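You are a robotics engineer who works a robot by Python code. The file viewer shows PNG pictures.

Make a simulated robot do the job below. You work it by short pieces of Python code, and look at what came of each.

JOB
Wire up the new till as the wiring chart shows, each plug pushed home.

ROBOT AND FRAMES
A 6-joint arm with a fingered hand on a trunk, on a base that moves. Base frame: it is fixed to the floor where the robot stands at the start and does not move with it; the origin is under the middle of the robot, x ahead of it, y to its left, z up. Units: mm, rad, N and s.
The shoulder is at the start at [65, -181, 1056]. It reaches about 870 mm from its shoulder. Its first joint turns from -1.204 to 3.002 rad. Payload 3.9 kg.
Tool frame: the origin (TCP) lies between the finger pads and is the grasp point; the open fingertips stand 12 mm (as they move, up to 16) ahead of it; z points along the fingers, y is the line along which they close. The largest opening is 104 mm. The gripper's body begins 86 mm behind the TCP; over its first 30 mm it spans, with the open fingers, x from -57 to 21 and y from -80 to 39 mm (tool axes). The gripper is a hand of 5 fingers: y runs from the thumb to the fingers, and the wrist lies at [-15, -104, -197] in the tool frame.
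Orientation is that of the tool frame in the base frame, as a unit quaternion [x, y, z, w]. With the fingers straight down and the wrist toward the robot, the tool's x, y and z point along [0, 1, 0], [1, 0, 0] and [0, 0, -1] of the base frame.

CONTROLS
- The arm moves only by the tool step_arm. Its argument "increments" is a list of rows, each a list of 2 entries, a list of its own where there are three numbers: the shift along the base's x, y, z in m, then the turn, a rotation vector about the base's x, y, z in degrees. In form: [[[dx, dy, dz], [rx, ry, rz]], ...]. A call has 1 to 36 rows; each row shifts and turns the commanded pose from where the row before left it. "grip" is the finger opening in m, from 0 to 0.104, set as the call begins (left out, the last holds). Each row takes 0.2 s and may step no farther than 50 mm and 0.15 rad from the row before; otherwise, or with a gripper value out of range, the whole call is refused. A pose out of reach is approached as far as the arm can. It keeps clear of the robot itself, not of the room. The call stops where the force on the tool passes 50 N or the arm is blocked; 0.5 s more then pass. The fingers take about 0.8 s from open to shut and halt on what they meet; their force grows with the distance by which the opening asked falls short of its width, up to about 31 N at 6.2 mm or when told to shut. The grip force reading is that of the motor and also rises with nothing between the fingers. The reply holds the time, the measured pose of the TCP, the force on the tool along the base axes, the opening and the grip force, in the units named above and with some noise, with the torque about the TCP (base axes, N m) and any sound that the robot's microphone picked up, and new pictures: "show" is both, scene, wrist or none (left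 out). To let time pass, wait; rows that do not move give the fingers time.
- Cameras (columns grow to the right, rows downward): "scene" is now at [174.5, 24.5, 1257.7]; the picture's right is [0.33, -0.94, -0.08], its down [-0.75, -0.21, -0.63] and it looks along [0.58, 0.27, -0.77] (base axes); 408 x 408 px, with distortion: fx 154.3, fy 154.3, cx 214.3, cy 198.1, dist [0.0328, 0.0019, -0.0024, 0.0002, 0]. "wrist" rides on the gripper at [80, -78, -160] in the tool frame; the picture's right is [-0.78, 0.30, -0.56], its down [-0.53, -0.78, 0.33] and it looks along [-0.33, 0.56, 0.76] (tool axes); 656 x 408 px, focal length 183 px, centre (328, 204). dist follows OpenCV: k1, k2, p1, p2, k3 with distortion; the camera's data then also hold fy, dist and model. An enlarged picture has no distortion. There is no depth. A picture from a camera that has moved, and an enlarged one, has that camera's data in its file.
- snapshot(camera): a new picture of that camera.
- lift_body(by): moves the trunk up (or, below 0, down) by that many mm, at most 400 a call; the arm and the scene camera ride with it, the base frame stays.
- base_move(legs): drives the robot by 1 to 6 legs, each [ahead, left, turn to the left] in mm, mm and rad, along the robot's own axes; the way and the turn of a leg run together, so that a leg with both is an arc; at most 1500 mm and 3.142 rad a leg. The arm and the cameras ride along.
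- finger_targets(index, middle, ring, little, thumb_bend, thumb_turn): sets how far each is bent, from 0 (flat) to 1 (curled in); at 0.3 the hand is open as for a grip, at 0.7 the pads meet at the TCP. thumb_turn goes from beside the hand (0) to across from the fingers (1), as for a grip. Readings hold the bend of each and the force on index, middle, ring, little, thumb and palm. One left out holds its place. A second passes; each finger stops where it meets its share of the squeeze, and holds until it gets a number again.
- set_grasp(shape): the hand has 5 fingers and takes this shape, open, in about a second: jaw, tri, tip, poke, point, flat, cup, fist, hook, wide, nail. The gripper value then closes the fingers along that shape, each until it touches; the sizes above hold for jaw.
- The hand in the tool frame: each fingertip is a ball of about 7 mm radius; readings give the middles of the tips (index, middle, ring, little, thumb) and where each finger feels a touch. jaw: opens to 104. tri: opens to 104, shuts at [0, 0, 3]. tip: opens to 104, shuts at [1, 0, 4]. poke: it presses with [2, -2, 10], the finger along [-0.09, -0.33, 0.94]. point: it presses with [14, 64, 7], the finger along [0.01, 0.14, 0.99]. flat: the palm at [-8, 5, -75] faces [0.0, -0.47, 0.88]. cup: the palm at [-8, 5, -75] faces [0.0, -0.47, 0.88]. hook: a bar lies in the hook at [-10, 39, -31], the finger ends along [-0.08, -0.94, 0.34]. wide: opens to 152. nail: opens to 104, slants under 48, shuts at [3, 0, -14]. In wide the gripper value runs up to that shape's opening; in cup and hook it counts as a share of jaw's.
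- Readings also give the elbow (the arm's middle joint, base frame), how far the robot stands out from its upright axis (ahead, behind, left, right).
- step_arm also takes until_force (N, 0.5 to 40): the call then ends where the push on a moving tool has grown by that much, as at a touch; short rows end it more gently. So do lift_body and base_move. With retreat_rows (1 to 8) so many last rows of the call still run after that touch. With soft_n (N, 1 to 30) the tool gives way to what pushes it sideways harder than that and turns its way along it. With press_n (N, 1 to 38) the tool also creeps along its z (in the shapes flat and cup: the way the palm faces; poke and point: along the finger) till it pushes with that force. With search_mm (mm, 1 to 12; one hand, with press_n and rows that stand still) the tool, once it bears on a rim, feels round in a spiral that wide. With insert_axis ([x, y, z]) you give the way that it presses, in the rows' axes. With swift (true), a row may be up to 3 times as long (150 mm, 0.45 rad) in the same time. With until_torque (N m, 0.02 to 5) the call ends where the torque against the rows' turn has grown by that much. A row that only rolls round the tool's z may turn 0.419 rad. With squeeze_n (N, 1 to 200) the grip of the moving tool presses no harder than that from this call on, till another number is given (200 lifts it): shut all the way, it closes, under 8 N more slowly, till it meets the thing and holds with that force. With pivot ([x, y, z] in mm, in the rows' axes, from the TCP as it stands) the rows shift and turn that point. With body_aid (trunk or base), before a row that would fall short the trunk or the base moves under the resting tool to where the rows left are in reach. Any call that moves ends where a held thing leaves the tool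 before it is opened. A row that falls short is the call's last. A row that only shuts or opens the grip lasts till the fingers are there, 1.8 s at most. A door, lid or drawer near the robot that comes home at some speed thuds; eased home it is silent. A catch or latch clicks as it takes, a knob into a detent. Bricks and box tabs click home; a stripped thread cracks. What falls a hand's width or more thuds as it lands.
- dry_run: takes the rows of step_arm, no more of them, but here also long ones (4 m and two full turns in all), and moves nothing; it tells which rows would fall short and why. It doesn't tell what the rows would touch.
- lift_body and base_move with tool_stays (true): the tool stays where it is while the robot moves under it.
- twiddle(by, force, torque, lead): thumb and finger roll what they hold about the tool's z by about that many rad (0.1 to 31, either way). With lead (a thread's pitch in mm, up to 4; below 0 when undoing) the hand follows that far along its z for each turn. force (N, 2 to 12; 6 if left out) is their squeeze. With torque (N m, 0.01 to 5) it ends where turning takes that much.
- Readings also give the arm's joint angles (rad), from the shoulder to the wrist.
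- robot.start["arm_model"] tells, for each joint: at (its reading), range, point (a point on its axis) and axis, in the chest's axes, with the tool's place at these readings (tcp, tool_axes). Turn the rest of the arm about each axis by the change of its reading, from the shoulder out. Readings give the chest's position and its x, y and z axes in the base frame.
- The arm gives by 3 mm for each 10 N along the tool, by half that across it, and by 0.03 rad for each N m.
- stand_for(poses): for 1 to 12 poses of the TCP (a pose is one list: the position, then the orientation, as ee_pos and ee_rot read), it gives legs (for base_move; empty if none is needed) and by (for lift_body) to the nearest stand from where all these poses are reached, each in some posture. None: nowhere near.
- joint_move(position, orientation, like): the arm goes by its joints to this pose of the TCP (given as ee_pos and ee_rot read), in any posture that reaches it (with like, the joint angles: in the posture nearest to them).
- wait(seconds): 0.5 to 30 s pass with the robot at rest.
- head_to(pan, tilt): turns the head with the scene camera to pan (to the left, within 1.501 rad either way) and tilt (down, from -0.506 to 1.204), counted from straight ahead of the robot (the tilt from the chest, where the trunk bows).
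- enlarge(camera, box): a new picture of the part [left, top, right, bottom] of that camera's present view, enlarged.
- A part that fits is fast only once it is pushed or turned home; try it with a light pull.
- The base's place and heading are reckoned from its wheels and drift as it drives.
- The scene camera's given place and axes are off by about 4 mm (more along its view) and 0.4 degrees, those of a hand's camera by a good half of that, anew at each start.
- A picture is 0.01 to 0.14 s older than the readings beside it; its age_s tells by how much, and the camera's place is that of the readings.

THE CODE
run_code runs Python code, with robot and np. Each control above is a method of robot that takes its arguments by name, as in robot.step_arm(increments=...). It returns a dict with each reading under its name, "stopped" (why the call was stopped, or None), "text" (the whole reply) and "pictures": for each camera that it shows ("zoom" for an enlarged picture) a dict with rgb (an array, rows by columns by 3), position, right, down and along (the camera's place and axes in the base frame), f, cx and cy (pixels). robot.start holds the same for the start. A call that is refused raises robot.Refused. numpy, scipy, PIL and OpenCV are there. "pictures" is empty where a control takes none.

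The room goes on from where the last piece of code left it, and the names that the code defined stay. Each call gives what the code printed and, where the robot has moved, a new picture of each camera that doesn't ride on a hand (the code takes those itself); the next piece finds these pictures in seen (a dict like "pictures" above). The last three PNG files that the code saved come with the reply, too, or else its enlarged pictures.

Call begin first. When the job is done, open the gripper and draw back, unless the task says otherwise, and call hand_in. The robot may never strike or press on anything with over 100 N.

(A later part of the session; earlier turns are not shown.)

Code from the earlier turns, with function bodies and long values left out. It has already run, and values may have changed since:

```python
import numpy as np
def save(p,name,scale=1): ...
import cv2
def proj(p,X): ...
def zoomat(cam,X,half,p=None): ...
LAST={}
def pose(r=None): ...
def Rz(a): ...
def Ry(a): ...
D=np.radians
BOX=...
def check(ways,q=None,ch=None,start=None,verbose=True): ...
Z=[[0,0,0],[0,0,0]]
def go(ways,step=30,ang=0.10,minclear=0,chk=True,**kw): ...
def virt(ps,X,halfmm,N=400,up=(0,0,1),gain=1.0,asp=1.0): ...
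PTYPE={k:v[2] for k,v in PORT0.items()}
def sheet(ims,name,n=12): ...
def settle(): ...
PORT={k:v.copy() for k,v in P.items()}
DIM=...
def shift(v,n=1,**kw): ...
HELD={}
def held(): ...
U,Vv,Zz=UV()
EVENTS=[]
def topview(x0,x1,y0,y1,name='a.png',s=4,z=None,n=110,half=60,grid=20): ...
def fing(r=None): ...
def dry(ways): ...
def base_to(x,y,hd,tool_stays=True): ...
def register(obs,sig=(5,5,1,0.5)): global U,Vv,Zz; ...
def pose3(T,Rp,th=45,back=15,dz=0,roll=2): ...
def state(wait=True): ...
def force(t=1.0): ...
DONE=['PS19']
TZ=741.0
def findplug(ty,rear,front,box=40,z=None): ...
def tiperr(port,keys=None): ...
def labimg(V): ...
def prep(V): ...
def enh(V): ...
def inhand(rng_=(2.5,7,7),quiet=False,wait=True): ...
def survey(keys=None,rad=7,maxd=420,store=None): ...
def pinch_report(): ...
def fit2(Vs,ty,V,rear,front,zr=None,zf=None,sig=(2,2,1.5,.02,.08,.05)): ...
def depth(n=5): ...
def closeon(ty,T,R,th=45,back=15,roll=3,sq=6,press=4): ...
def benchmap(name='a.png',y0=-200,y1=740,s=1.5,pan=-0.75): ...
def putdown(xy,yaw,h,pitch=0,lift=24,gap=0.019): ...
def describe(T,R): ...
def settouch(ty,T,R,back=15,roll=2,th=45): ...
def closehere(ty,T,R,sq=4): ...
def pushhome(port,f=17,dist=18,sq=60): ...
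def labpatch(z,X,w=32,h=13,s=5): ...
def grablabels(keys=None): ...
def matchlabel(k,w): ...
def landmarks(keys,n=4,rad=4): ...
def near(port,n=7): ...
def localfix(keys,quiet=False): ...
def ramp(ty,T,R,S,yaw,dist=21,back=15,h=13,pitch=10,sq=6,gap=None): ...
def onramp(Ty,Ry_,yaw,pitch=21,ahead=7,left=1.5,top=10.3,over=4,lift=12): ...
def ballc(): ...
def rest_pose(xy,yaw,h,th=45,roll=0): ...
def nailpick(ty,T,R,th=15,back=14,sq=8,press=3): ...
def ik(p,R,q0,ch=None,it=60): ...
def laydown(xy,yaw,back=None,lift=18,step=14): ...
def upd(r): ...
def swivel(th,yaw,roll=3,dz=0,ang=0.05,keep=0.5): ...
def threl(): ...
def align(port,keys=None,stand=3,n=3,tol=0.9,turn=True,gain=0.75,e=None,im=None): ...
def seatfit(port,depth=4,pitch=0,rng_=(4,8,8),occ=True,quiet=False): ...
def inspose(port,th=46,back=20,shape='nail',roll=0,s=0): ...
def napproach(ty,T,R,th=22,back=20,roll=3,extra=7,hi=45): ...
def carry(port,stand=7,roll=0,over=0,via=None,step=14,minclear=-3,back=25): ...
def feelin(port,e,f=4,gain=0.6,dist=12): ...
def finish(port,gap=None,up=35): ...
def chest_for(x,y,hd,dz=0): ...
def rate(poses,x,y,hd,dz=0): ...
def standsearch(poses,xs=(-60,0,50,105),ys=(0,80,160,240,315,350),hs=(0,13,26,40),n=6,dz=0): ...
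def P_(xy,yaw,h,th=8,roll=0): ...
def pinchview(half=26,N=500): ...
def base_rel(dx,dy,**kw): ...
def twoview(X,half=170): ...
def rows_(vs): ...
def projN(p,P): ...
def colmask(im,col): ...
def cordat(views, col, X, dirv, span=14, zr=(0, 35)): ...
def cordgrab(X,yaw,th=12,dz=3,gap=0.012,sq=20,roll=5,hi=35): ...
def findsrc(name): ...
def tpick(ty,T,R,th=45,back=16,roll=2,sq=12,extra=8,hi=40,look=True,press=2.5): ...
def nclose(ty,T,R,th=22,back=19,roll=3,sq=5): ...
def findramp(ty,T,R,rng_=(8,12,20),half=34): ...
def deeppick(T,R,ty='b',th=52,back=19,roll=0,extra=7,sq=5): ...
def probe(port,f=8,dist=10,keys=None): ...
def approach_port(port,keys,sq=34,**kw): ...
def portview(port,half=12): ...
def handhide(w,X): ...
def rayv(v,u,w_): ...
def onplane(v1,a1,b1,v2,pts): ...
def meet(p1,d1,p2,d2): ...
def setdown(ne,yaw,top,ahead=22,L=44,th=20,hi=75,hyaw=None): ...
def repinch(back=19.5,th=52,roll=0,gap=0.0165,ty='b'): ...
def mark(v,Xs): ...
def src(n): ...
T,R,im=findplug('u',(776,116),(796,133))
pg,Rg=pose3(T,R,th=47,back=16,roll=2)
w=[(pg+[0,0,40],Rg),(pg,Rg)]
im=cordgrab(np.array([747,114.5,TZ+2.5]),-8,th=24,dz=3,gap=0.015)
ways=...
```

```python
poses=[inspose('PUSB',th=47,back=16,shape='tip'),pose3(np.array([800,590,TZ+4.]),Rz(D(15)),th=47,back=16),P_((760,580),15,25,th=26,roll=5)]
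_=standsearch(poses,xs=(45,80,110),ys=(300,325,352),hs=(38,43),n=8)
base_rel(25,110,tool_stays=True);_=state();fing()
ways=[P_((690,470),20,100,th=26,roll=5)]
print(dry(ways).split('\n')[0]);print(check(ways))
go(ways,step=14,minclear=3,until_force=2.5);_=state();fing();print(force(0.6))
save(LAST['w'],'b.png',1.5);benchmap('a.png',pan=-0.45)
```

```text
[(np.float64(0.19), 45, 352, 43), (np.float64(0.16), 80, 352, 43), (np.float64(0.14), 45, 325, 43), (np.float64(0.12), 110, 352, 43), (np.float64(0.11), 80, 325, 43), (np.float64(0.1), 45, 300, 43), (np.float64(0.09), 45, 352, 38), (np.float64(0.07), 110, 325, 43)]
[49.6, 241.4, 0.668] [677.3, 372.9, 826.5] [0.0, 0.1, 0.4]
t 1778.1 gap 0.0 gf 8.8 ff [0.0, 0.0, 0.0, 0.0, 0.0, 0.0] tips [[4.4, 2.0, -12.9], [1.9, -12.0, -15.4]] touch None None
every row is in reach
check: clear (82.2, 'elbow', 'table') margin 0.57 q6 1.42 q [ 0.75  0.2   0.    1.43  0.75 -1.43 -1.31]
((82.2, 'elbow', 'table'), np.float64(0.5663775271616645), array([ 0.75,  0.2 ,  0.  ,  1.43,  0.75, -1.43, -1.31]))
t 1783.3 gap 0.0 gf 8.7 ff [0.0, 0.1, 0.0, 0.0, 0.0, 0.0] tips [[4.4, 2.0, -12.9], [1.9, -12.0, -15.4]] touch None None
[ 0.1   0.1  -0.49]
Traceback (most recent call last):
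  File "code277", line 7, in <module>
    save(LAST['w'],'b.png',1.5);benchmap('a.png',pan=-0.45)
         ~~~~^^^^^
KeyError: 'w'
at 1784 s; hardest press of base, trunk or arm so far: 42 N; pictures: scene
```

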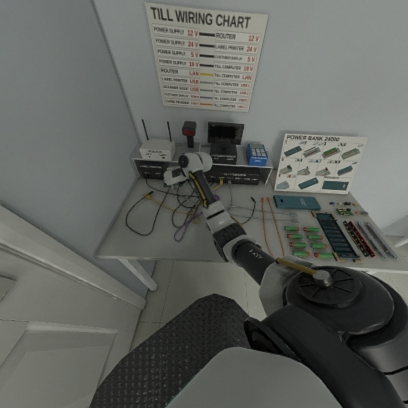

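```python
_=state();save(LAST['w'],'b.png',1.5);benchmap('a.png',pan=-0.45)
for nm,ps in [('ins',[inspose('PUSB',th=47,back=16,shape='tip')]),('pick15',[pose3(np.array([800,590,TZ+4.]),Rz(D(15)),th=47,back=16)]),('pick0',[pose3(np.array([800,590,TZ+4.]),Rz(D(0)),th=47,back=16)]),('set',[P_((760,580),10,25,th=26,roll=5)])]:
    print(nm);o=standsearch(ps,xs=(45,80,110),ys=(300,325,352),hs=(38,43),n=0);print([(float(a),b,c,d) for a,b,c,d in o[:8]])
src('rate')
```

```text
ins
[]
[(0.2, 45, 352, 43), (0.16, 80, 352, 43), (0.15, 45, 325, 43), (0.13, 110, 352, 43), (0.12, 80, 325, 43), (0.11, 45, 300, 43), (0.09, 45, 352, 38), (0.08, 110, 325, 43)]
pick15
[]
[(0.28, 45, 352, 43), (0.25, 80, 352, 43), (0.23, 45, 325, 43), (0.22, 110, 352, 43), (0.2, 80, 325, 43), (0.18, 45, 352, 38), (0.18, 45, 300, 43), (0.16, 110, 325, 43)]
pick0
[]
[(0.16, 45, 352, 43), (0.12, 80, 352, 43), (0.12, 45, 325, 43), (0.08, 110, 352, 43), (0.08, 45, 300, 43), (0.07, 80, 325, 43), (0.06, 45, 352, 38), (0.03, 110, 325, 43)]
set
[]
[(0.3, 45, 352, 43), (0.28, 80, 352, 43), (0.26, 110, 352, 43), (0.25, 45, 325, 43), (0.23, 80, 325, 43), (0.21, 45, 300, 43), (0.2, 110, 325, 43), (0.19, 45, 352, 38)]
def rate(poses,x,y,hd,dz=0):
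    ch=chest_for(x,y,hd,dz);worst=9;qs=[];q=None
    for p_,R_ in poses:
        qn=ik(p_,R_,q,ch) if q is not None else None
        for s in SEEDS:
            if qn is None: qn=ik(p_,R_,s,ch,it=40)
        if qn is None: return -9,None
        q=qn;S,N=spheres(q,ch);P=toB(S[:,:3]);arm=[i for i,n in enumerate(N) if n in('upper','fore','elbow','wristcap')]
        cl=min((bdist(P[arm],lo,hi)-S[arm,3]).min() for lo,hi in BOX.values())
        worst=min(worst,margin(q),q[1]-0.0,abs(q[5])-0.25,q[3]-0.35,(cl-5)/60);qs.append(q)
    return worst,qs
at 1786 s; hardest press of base, trunk or arm so far: 42 N; pictures: scene, b.png, a.png
```

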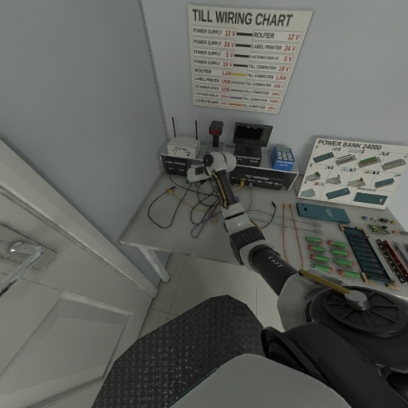

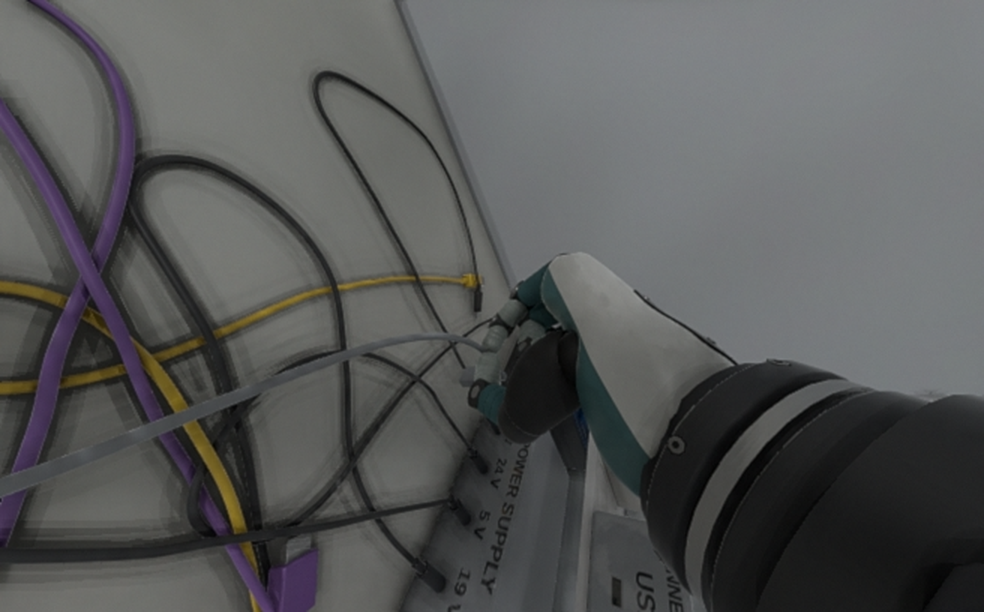

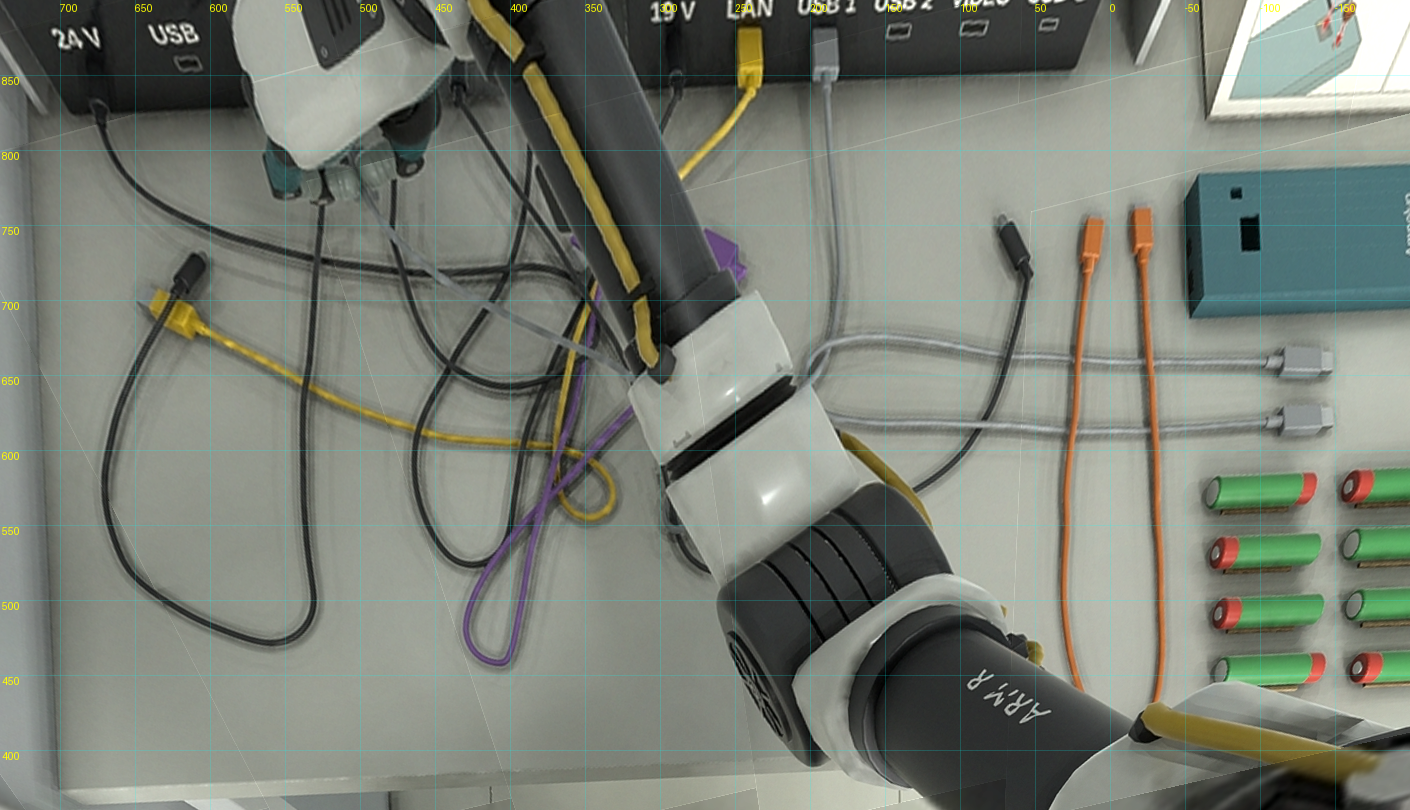

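```python
base_to(50,327,45,tool_stays=True);_=state();fing()
ways=[P_((745,575),25,100,th=28,roll=5),P_((765,605),28,90,th=28,roll=5)]
print(dry(ways).split('\n')[0]);print(check(ways))
go(ways,step=12,minclear=3,until_force=2.0);print(force(0.6));_=state();fing()
save(LAST['w'],'b.png',1.5);benchmap('a.png',pan=-0.65)
```

```text
[47.3, 327.9, 0.787] [0.431, 0.675, 0.0, 1.728, 1.133, -1.274, -1.136] [424.4, 157.3, 917.2] [698.1, 474.8, 829.3]
t 1789.6 gap 0.0 gf 9.4 ff [0.0, 0.1, 0.1, 0.1, 0.0, 0.0] tips [[4.4, 2.0, -12.9], [1.9, -12.0, -15.4]] touch None None
every row is in reach
check: clear (35.9, 'hand2', 'upper') margin 0.64 q6 1.29 q [ 1.07  0.32  0.    0.78  0.9  -1.29 -1.68]
((35.9, 'hand2', 'upper'), np.float64(0.6425603673822866), array([ 1.07,  0.32,  0.  ,  0.78,  0.9 , -1.29, -1.68]))
[-0.14 -0.28 -0.08]
t 1798.0 gap 0.0 gf 9.4 ff [0.0, 0.0, 0.0, 0.0, 0.0, 0.1] tips [[4.4, 2.0, -12.9], [1.9, -12.0, -15.4]] touch None None
at 1799 s; hardest press of base, trunk or arm so far: 42 N; pictures: scene, b.png, a.png
```

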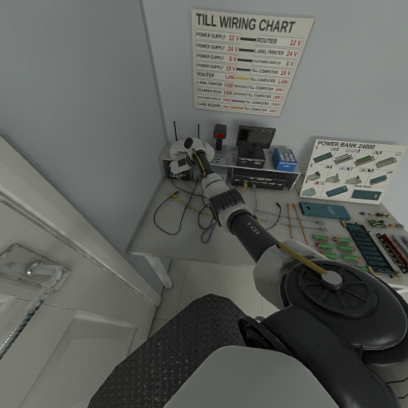

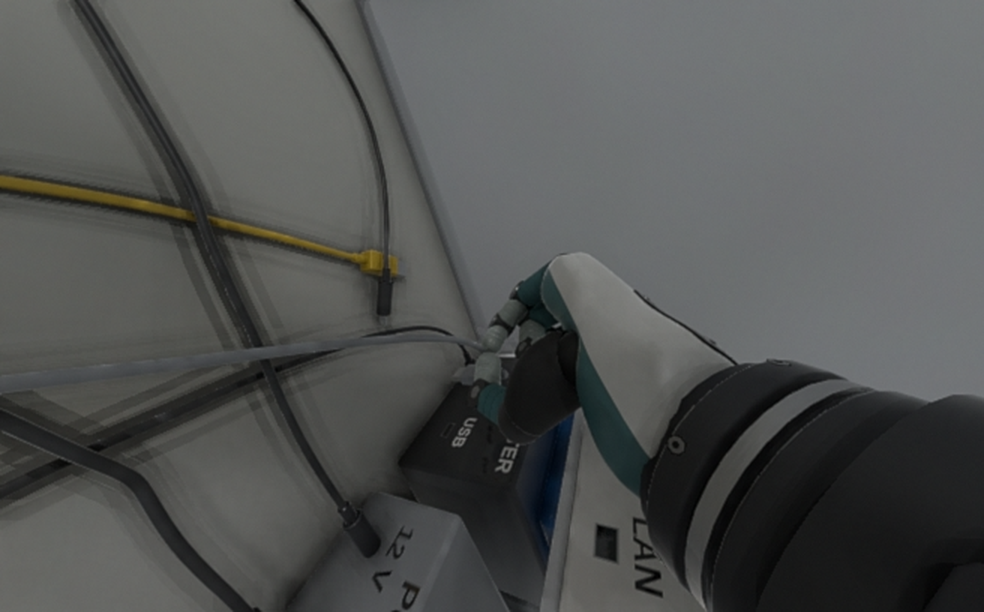

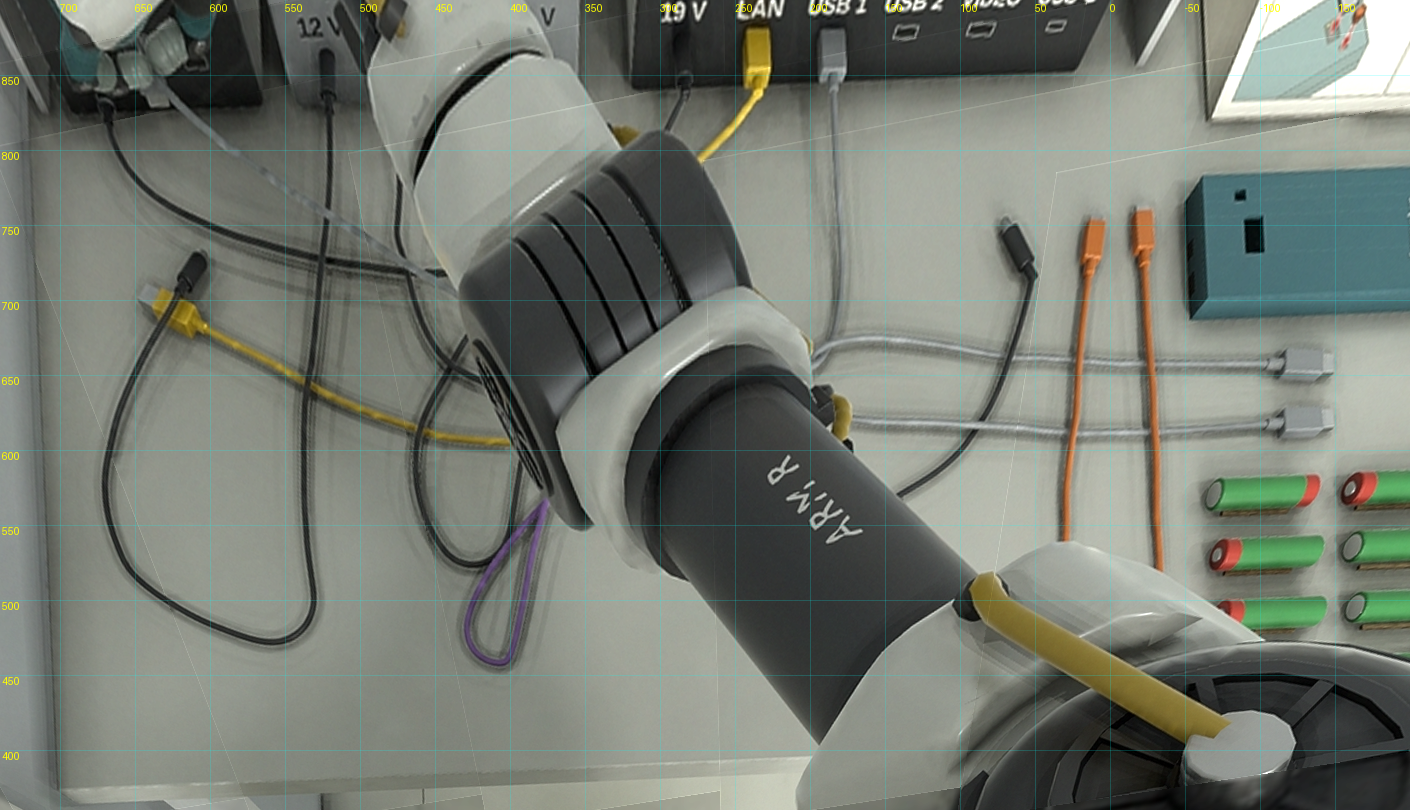

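```python
im=setdown((760,578),18,3,th=28,hi=78)
shift([-10,-3,25],2,hold=1);_=state()
ob=[];ims,o=survey(keys=[k for k in PORT if k not in DONE],store=ob,maxd=480,rad=12);print(o)
sheet([im,pinchview(70)],'a.png');topview(690,850,500,680,'b.png',s=4.5);None
```

```text
{}
at 1810 s; hardest press of base, trunk or arm so far: 42 N; pictures: scene, a.png, b.png
```

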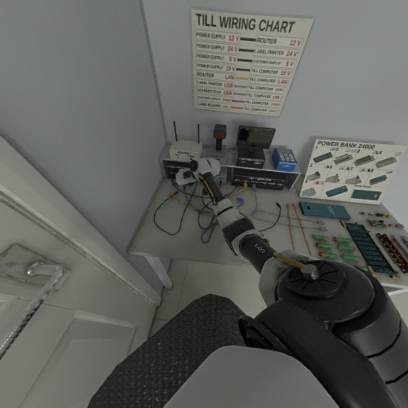

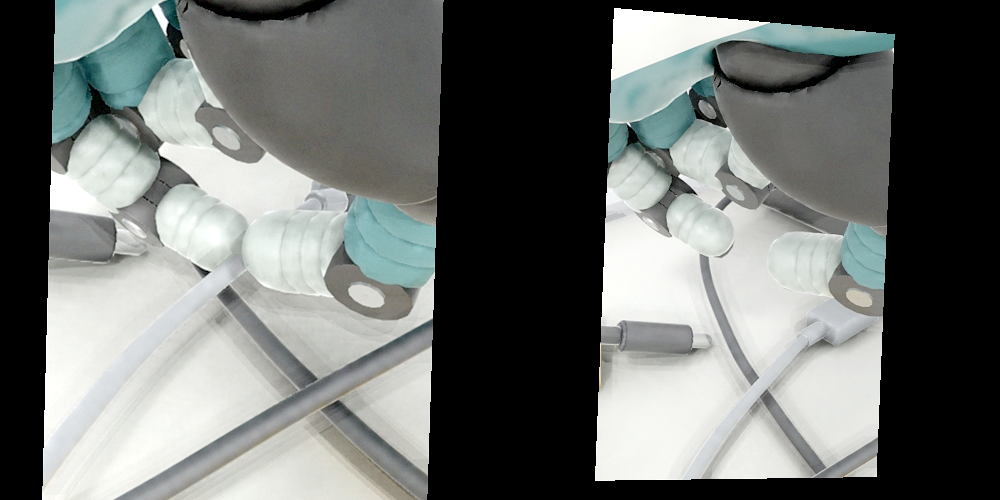

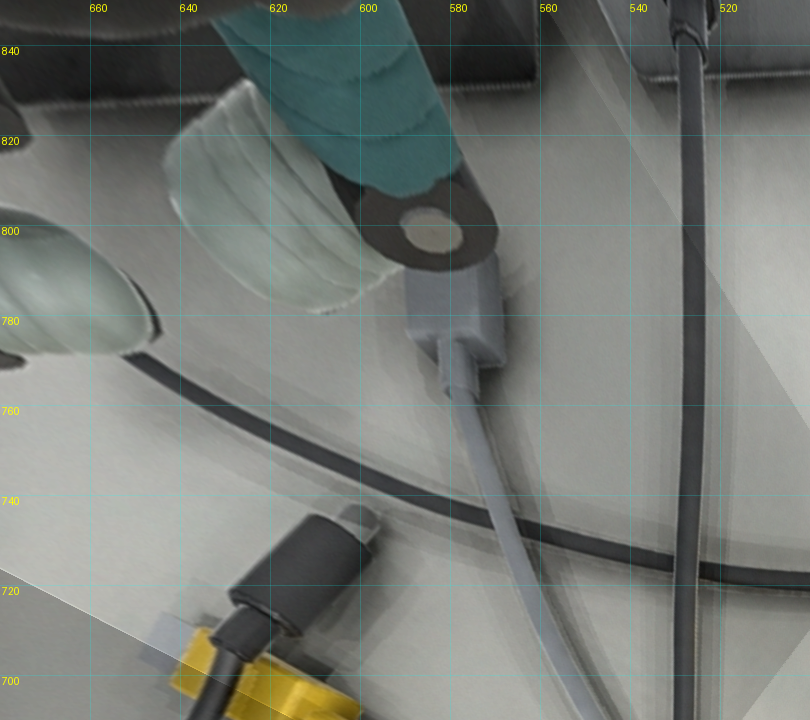

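```python
shift([-10,0,20],2);upd(robot.set_grasp(shape='tip'));upd(robot.step_arm(increments=[Z],grip=0.024))
T0=np.array([797,580,TZ+4.]);R0=Rz(D(5))
pg,Rg=pose3(T0,R0,th=47,back=16,roll=2)
w=[(pg+[-25,0,65],Rg)]
print(dry(w+[(pg,Rg)]).split('\n')[0]);print(check(w+[(pg,Rg)]))
go(w,minclear=5,step=20);settle();_=state()
ob=[];ims,o=survey(keys=[k for k in PORT if k not in DONE],store=ob,maxd=480,rad=12);print(o)
if len(ob)>=2: register(ob)
T,R,im=findplug('u',(771,578),(797,580));describe(T,R)
sheet([im],'a.png');sheet(ims,'b.png')
```

```text
every row is in reach
check: clear (9.5, 'hand8', 'table') margin 0.60 q6 0.73 q [ 0.63  0.21  0.    1.19  0.44 -0.73 -1.33]
((9.5, 'hand8', 'table'), np.float64(0.6022022870067306), array([ 0.63,  0.21,  0.  ,  1.19,  0.44, -0.73, -1.33]))
{}
plug [800.89 583.39 744.67] yaw 4.7 [4.38 2.97 0.16 0.   0.02 0.01]
plug [800.89 583.39 744.67] ypr [4.72 1.41 0.13] axis height front/mid/rear [3.7, 4.0, 4.3]
at 1817 s; hardest press of base, trunk or arm so far: 42 N; pictures: scene, a.png, b.png
```

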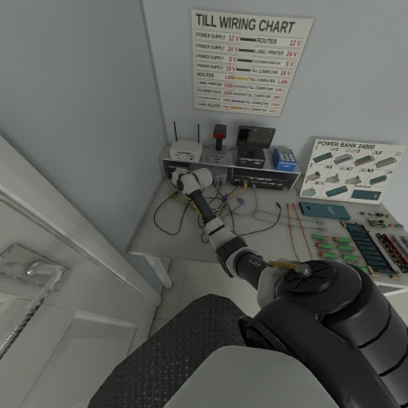

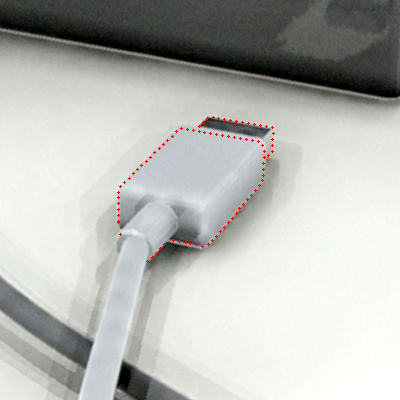

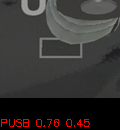

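```python
shift([-20,10,15],3,hold=1);settle();_=state()
ob=[];ims,o=survey(keys=[k for k in PORT if k not in DONE],store=ob,maxd=480,rad=12);print(o)
ob2=landmarks(['PS12','PS24','PS5','PS19','P24'],n=5,rad=8);print([o_[0] for o_ in ob2])
print(localfix(['PUSB','PS12','PS24','PS5']))
sheet(ims,'b.png');save(LAST['w'],'a.png',1.5)
```

```text
{'PUSB': array([0.  , 0.21, 0.69]), 'RLAN': array([ 0.  , -0.11,  0.83])}
['PS12*', 'PS24*', 'P24*']
  local ['PUSB', 'PS12*', 'PS24*'] [-0.22  0.1   0.48] rms 0.48
[-0.22  0.09  0.48]
at 1819 s; hardest press of base, trunk or arm so far: 42 N; pictures: scene, b.png, a.png
```

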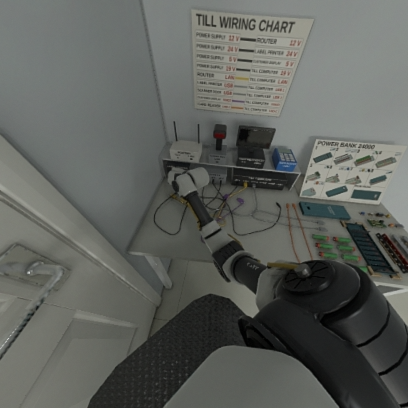

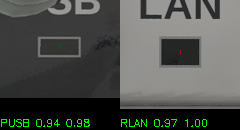

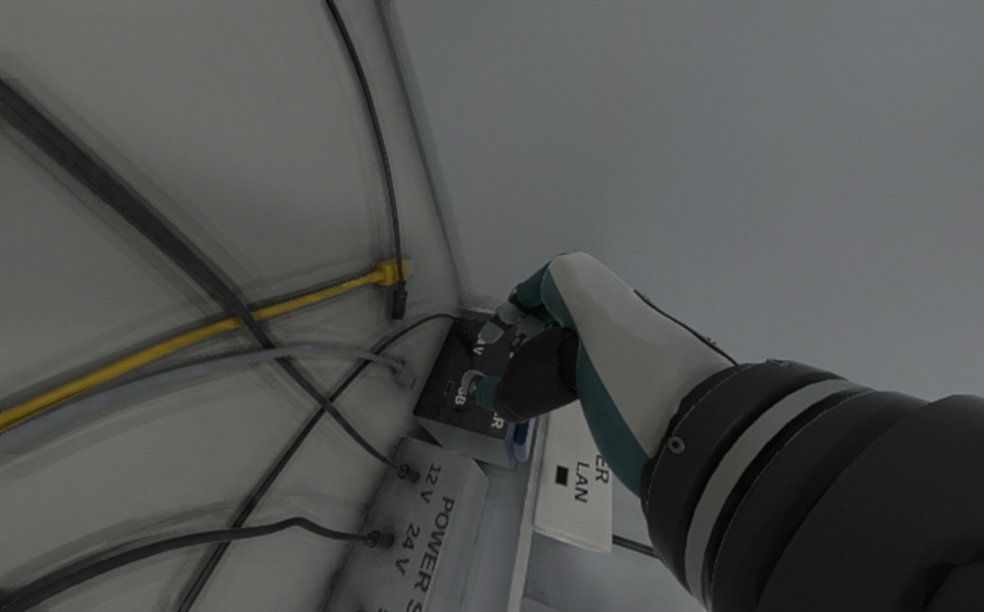

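```python
register(ob);grablabels()
im0=tpick('u',T,R,th=47,back=16,roll=1,sq=12,press=5,hi=30)
shift([0,0,6],2,hold=1);fing();d=depth(2);im1,V=inhand(rng_=(3,6,8));print(threl())
sheet([im0,im1],'a.png')
```

```text
register [-0.2  -0.11  0.8   0.05] rms 0.3853379881385885 2
too few
plug [799.26 583.06 744.57] ypr [5.47 1.51 0.77] axis height front/mid/rear [3.6, 4.0, 4.2]
t 1825.6 gap 9.0 gf 11.4 ff [17.3, 0.0, 0.1, 0.1, 10.6, 0.0] tips [[2.1, 12.7, 4.6], [-0.7, -13.1, 2.9]] touch [3.2, 9.6, 7.7] [0.1, -8.1, 3.2]
balls [6.8, 9.2]
t 1826.7 gap 8.4 gf 4.8 ff [6.6, 0.0, 0.1, 0.0, 7.7, 0.0] tips [[1.3, 12.4, 5.1], [1.7, -15.2, 3.9]] touch [0.9, 7.3, 4.5] [1.5, -10.4, 5.4]
touch [[1.4, 7.2, 4.8], [1.8, -10.4, 4.9]] depth [0.73 3.08] mean 1.91 gf 5.5
in hand: score 0.67 pinch [-14.48   0.57   2.64] ypr [-0.56 -0.31  5.08] moved [ 0.2 -0.9 -2.3 -4.3  4. ]
44.8982898902569
at 1828 s; hardest press of base, trunk or arm so far: 42 N; pictures: scene, a.png
```

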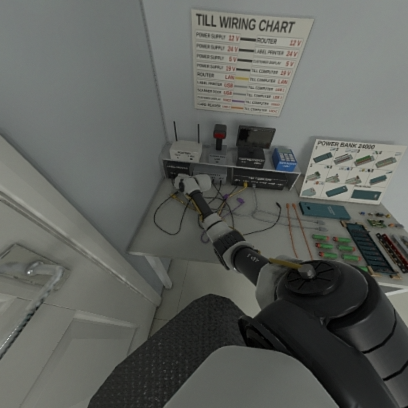

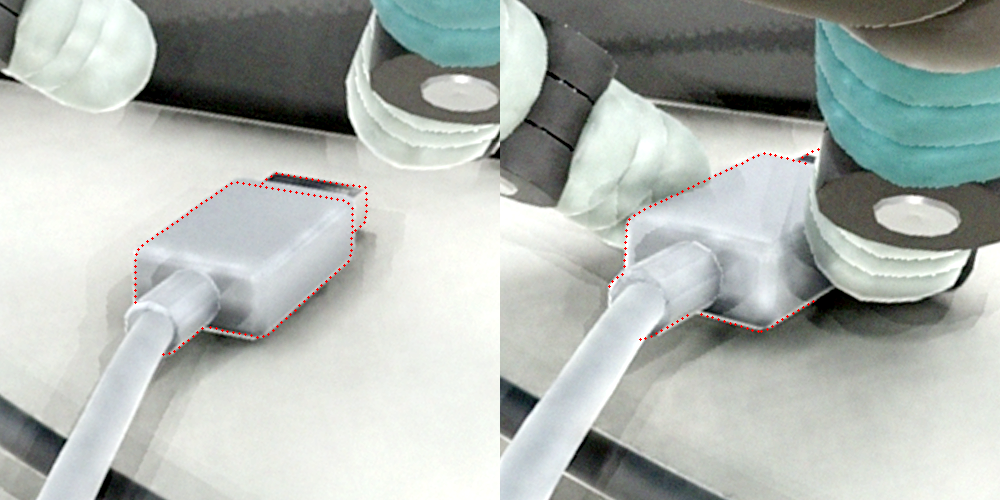

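```python
import linecache
src('findsrc')
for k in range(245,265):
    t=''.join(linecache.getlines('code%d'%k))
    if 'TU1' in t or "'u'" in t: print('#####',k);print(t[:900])
src('plug_target_R')
```

```text
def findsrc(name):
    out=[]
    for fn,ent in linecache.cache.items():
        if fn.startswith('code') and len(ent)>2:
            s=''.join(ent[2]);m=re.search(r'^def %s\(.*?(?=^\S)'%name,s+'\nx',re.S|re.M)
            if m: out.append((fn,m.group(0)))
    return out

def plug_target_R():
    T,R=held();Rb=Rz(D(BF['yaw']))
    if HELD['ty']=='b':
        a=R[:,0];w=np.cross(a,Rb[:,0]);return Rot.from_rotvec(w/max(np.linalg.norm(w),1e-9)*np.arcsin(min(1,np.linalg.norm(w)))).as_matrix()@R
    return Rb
at 1828 s; hardest press of base, trunk or arm so far: 42 N; pictures: none, as the robot has not moved
```

```python
ks=sorted([int(fn[4:]) for fn in linecache.cache if fn.startswith('code') and fn[4:].isdigit()])
upd(robot.step_arm(increments=[Z]*2,grip=0.0,squeeze_n=18));fing();shift([0,0,8],2,hold=1);im0,V=inhand(rng_=(3,6,8));d=depth(2)
K=['PS12','PS24','RLAN','PS5','P24']
carry('PUSB',stand=8,step=8)
im1,e=tiperr('PUSB',K);print('threl',threl())
im2,e=align('PUSB',keys=K,e=e,im=im1);fing()
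sheet([im0,im2,portview('PUSB',25)],'a.png')
```

```text
t 1828.8 gap 7.3 gf 8.5 ff [9.1, 0.1, 0.0, 0.0, 8.9, 0.0] tips [[0.5, 10.8, 5.4], [0.1, -14.4, 3.0]] touch [0.9, 6.6, 5.7] [1.4, -8.5, 4.6]
in hand: score 0.64 pinch [-13.96  -0.21   2.69] ypr [2.76 0.56 5.58] moved [ 1.  -0.2  1.   3.1  0.4]
touch [[0.4, 6.9, 4.6], [-0.1, -8.6, 4.2]] depth [0.59 0.46] mean 0.52 gf 8.3
t 1833.1 gap 7.1 gf 8.5 ff [8.9, 0.1, 0.0, 0.0, 8.6, 0.1] tips [[0.5, 10.8, 5.4], [-1.3, -15.5, 3.6]] touch [1.3, 7.1, 5.8] [0.5, -8.9, 3.8]
in hand: score 0.73 pinch [-13.51   0.05   2.62] ypr [ 3.29 -0.33 -3.04] moved [ 0.1 -0.  -0.3  0.9 -2.4]
  local ['PS12*'] [-0.09 -1.59 -0.36] rms 0.03
  tip error [-7.57  0.02  0.06]
threl 45.30381455877904
in hand: score 0.72 pinch [-13.35   0.12   2.57] ypr [ 2.43 -0.46 -0.16] moved [ 0.  -0.1  0.6  0.8  0.6]
  local ['PS12*'] [-0.09 -0.36 -1.55] rms 0.03
  tip error [-2.89  1.04  0.16]
in hand: score 0.71 pinch [-13.28   0.19   2.55] ypr [ 2.28 -0.09  0.37] moved [-0.  -0.1  0.5  0.6  0.4]
  local ['PS12*'] [-0.05 -1.18 -0.09] rms 0.02
  tip error [-2.83  0.9   1.07]
t 1836.6 gap 6.5 gf 8.2 ff [8.4, 0.0, 0.0, 0.0, 8.4, 0.0] tips [[0.5, 10.8, 5.4], [-0.4, -13.7, 3.3]] touch [0.9, 6.0, 5.1] [0.6, -9.2, 3.3]
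at 1837 s; hardest press of base, trunk or arm so far: 42 N; pictures: scene, a.png
```

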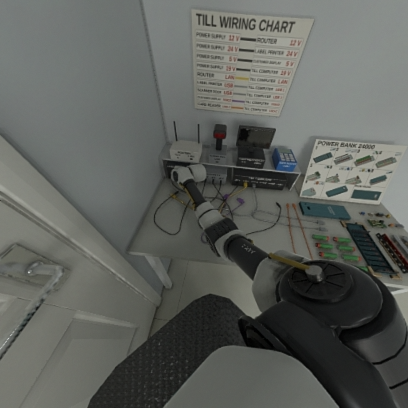

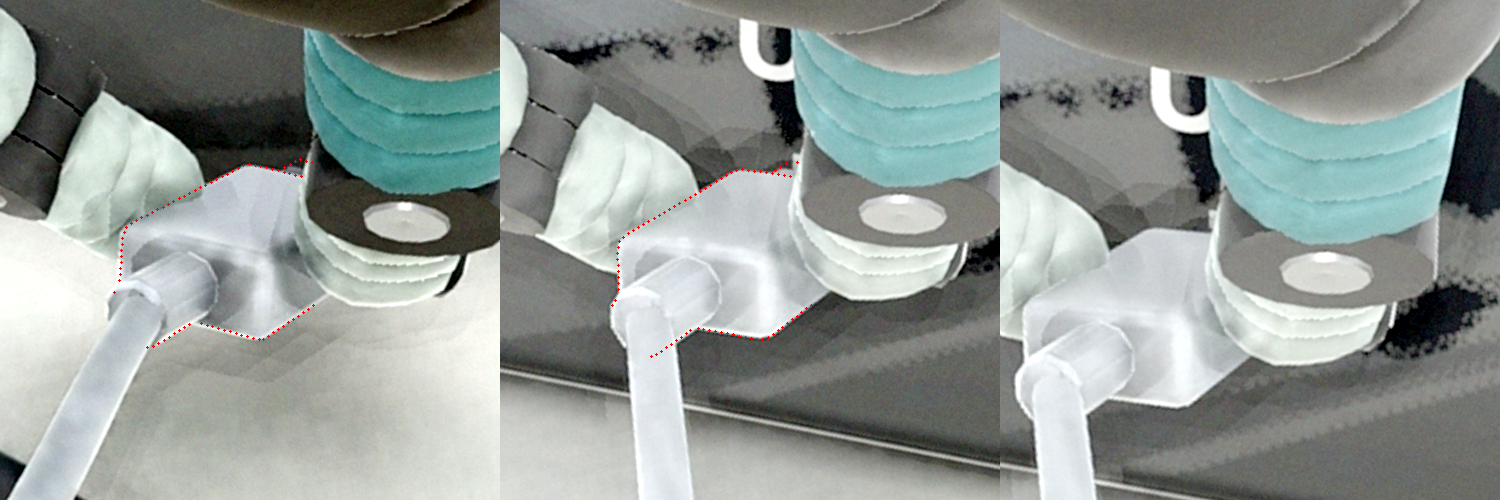

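```python
im1,e=feelin('PUSB',e,f=4,gain=0.6);fing()
sheet([im1,portview('PUSB',25)],'a.png')
```

```text
>> 1839.4 stopped in row 6: the force on the tool changed by as much as was asked; the commanded pos {}
  moved [ 2.78 -0.96 -0.69] -> depth by hand -0.0 force [-1.04 -0.61  0.54] base [-0.16  0.09 -0.26]
in hand: score 0.69 pinch [-13.77   0.37   2.54] ypr [ 0.31 -1.84 -1.47] moved [-0.6  0.1 -1.6 -1.5 -1.2]
in hand: score 0.69 pinch [-13.82   0.3    2.58] ypr [ 0.3  -2.14 -2.08] moved [-0.1  0.1 -0.5  0.  -1. ]
  local ['PS12*'] [-0.07 -1.8  -0.02] rms 0.03
  tip error [0.96 0.48 0.13]
t 1840.5 gap 7.7 gf 8.0 ff [8.3, 0.0, 0.0, 0.0, 9.0, 0.1] tips [[1.1, 12.3, 5.2], [-0.6, -13.9, 2.7]] touch [1.1, 6.5, 5.0] [0.0, -8.5, 3.7]
at 1841 s; hardest press of base, trunk or arm so far: 42 N; pictures: scene, a.png
```

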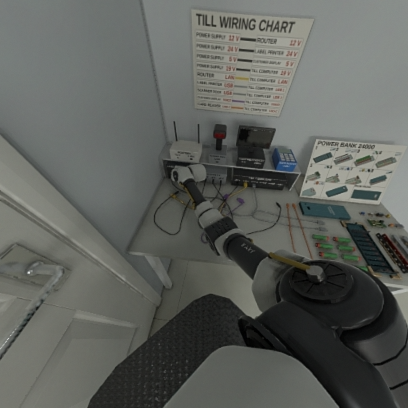

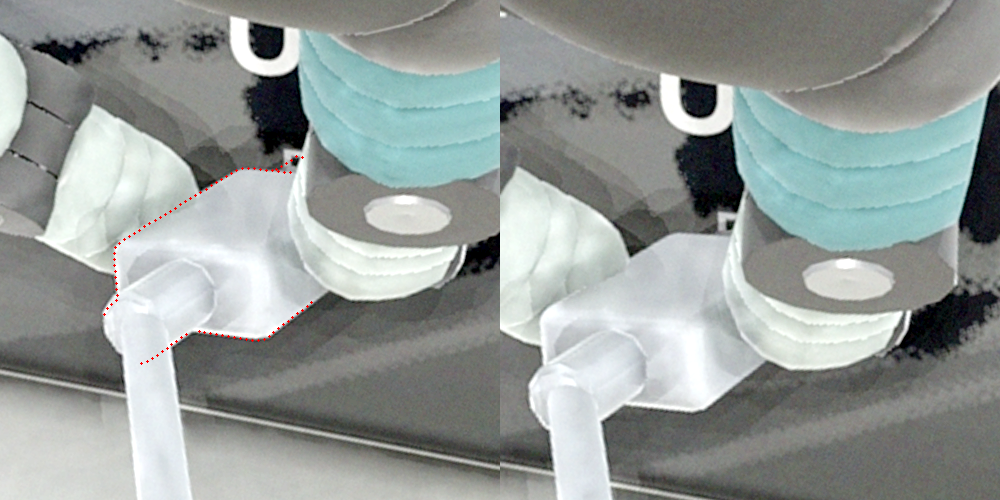

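```python
def cornerview(port,half=7,N=560):
    ty=PTYPE[port];d=DIM[ty];X=PORT[port]+Vv*d['Wt']/2*0.7+Zz*d['Ht']/2*0.5
    V=prep(virt(zoomat('wrist',X,34),X,half,N));im=enh(V).copy();raw=im.copy()
    off=HELD.get('off',np.zeros(3))
    P=[PORT[port]+off+Vv*a*d['Wt']/2+Zz*b*d['Ht']/2 for a,b in ((1,1),(-1,1),(-1,-1),(1,-1))]
    cv2.polylines(im,[np.array([proj(V,x) for x in P]).round().astype(np.int32)],True,(0,255,0),1)
    T,R=held();P=[T+R@np.array([d['Lt'],a*d['Wt']/2,b*d['Ht']/2]) for a,b in ((1,1),(-1,1),(-1,-1),(1,-1))]
    cv2.polylines(im,[np.array([proj(V,x) for x in P]).round().astype(np.int32)],True,(255,0,0),1)
    return [raw,im]
sheet(cornerview('PUSB'),'a.png')
```

```text
at 1841 s; hardest press of base, trunk or arm so far: 42 N; pictures: a.png
```

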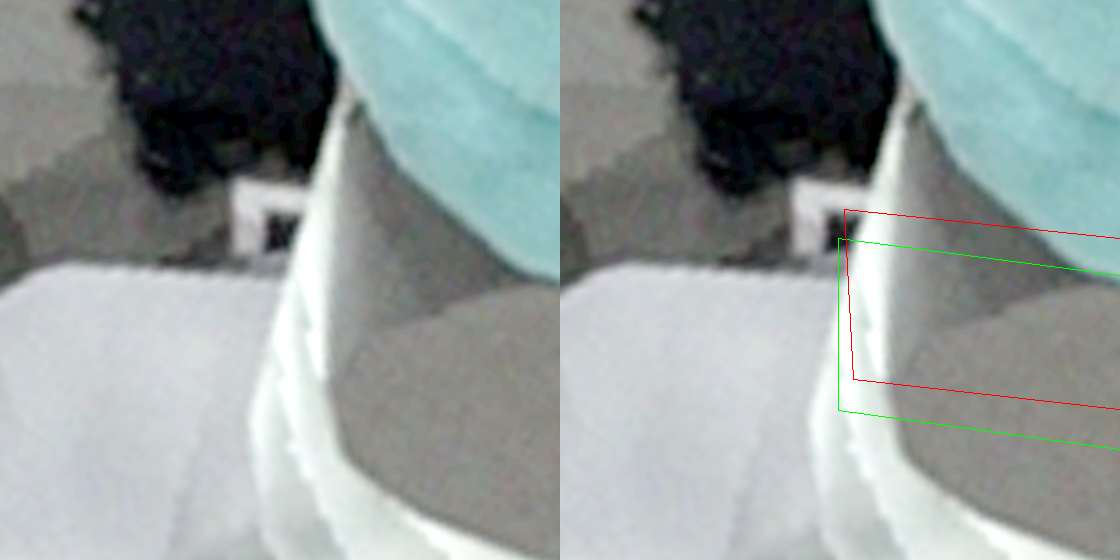

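```python
shift(Zz*0.3,1)
im2,e=probe('PUSB',f=7,dist=9,keys=K)
sheet([im2]+cornerview('PUSB',half=9,N=500),'a.png')
```

```text
>> 1843.6 stopped in row 10: the force on the tool changed by as much as was asked; the commanded po {}
moved [ 5.33 -1.46  1.19] [-3.05 -0.12  0.22]
in hand: score 0.71 pinch [-14.13   0.31   3.9 ] ypr [ 0.32 -0.93  4.98] moved [-0.5  1.2  0.5 -0.7  4.4]
  local ['PS12*'] [ 0.   -0.11  0.09] rms 0.00
  tip error [4.27 0.25 0.04]
t 1844.7 gap 7.4 gf 17.8 ff [19.0, 0.1, 0.0, 0.0, 17.0, 0.1] tips [[1.6, 11.9, 4.5], [-0.3, -13.5, 2.5]] touch [0.9, 7.2, 4.9] [2.2, -8.6, 5.4]
at 1845 s; hardest press of base, trunk or arm so far: 42 N; pictures: scene, a.png
```

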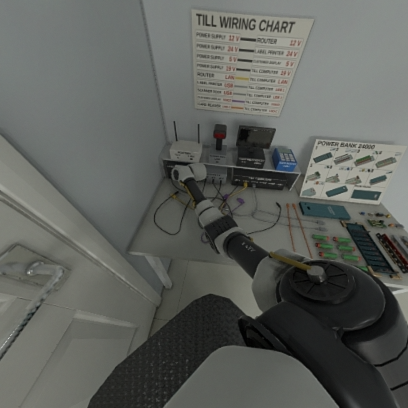

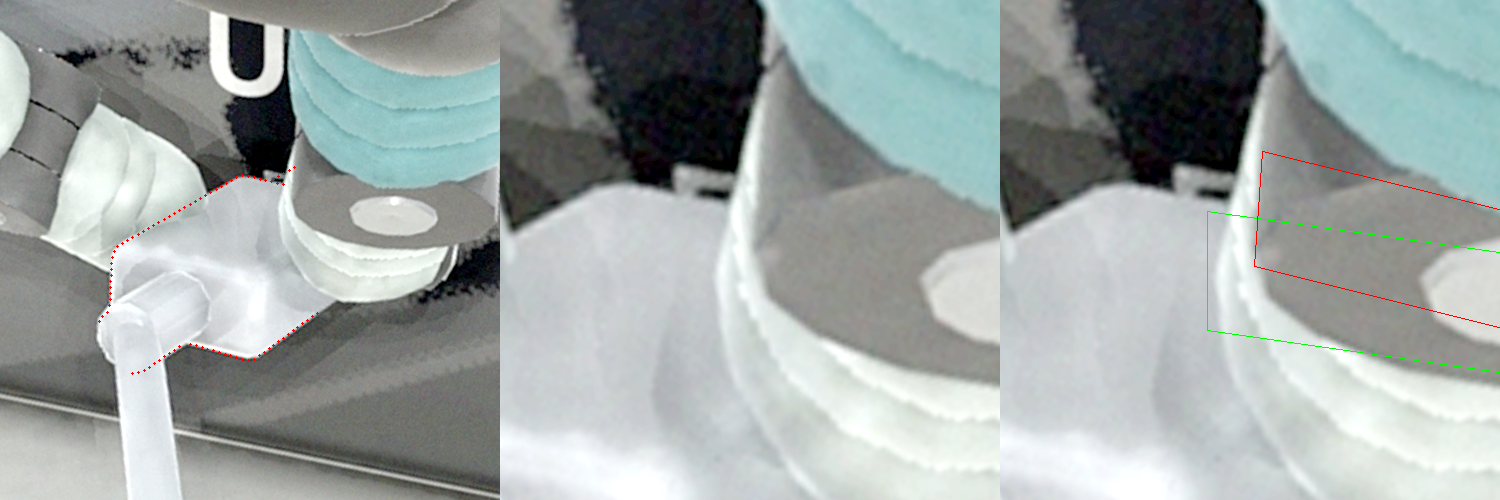

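```python
shift(-Zz*1.2+Vv*0.5,2);n0=len(EVENTS)
r=shift(U*16-Zz*1.6+Vv*1.0,16,until_force=15);print(r['wrist_force']);fing()
im,e=tiperr('PUSB',K);ok=any('snap' in str(ev) for ev in EVENTS[n0:]);print(ok)
ims=[im]
if ok: ims+=finish('PUSB')
sheet(ims,'a.png');print(DONE)
```

```text
>> 1848.6 stopped in row 14: the force on the tool changed by as much as was asked; the commanded po {'heard': 'snap'}
[-8.7, -3.9, 4.9]
t 1848.6 gap 7.9 gf 17.8 ff [17.1, 0.0, 0.0, 0.1, 22.0, 0.0] tips [[0.9, 9.4, 3.6], [1.5, -15.2, 2.9]] touch [1.7, 6.6, 3.4] [2.2, -10.0, 5.0]
in hand: score 0.69 pinch [-12.99   0.11   5.25] ypr [-0.51 -3.87  7.57] moved [ 0.1  1.8 -3.   0.8  2.6]
in hand: score 0.74 pinch [-12.76   0.22   5.09] ypr [-0.46 -3.8   7.63] moved [ 0.   0.  -0.4  0.9 -0.3]
  local ['PS12*'] [ 0.    0.9  -0.49] rms 0.02
  tip error [ 9.04  0.37 -0.03]
True
unloaded [-1.25  0.28  1.17]
['PS19', 'PS24', 'P24', 'PS12', 'T19', 'TLAN', 'TU1', 'PS5', 'PUSB']
at 1855 s; hardest press of base, trunk or arm so far: 42 N; pictures: scene, a.png
```

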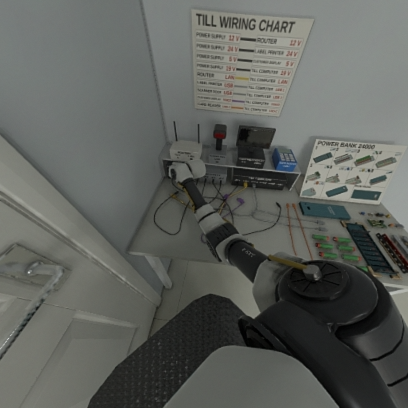

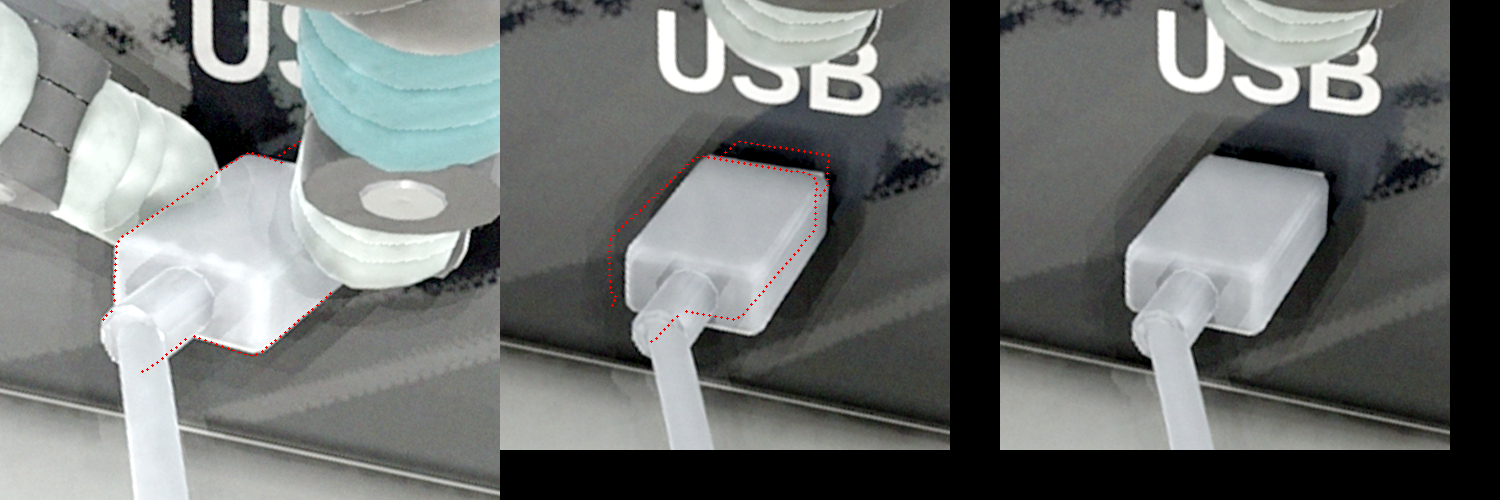

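```python
Tg=np.array([729,603,TZ+5.5]);Rg_=Rz(D(-35))@Ry(D(18))
pg,Rg=pose3(Tg,Rg_,th=52,back=19,roll=0)
pi_=inspose('R12',th=52,back=17,shape='tip');pl=inspose('RLAN',th=45,back=17,shape='tip')
for nm,ps in [('pick',[(pg,Rg)]),('R12',[pi_]),('RLAN',[pl])]:
    print(nm,rate(ps,47,328,45)[0]);o=standsearch(ps,xs=(45,80,110),ys=(300,325,352),hs=(38,45),n=0);print([(float(a),b,c,d) for a,b,c,d in o[:8]])
p,Rm=pose();w=[(p+[-30,0,25],Rm),(pg+[-8,0,60],Rg)]
print(dry(w+[(pg,Rg)]).split('\n')[0]);print(check(w+[(pg,Rg)]))
```

```text
pick -0.0921247155458541
[]
[]
R12 0.15898354770070539
[]
[(0.21, 45, 352, 45), (0.17, 80, 352, 45), (0.16, 45, 325, 45), (0.13, 110, 352, 45), (0.11, 80, 325, 45), (0.11, 45, 300, 45), (0.07, 110, 325, 45), (0.07, 80, 300, 45)]
RLAN 0.3323970390673255
[]
[(0.39, 45, 352, 45), (0.38, 80, 352, 45), (0.35, 110, 352, 45), (0.33, 45, 325, 45), (0.3, 80, 325, 45), (0.27, 110, 325, 45), (0.27, 45, 300, 45), (0.24, 80, 300, 45)]
every row is in reach
check: clear (22.6, 'hand8', 'table') margin 0.29 q6 0.94 q [ 0.72 -0.09  0.    1.05 -0.54 -0.94 -0.2 ]
((22.6, 'hand8', 'table'), np.float64(0.28588698637916143), array([ 0.72, -0.09,  0.  ,  1.05, -0.54, -0.94, -0.2 ]))
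at 1855 s; hardest press of base, trunk or arm so far: 42 N; pictures: scene
```

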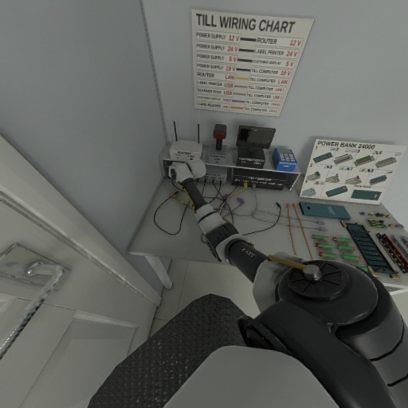

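```python
print(list(BOX))
upd(robot.step_arm(increments=[Z],grip=0.0173))
go(w,minclear=5,step=20);settle();_=state()
T,R,im=findramp('b',Tg,Rg_,rng_=(10,14,25))
sheet([im,pinchview(70)],'a.png');topview(650,800,530,690,'b.png',s=4.5);None
```

```text
['table', 'wall', 'back', 'lower', 'shelf', 'upper', 'disp', 'scan', 'ant', 'board', 'handle']
score 0.85 [ 4.6 -0.6  2.4 17.5  0. ]
plug [731.38 606.07 746.58] ypr [-15.71  20.01   6.25] axis height front/mid/rear [5.6, 10.7, 14.4]
at 1860 s; hardest press of base, trunk or arm so far: 42 N; pictures: scene, a.png, b.png
```

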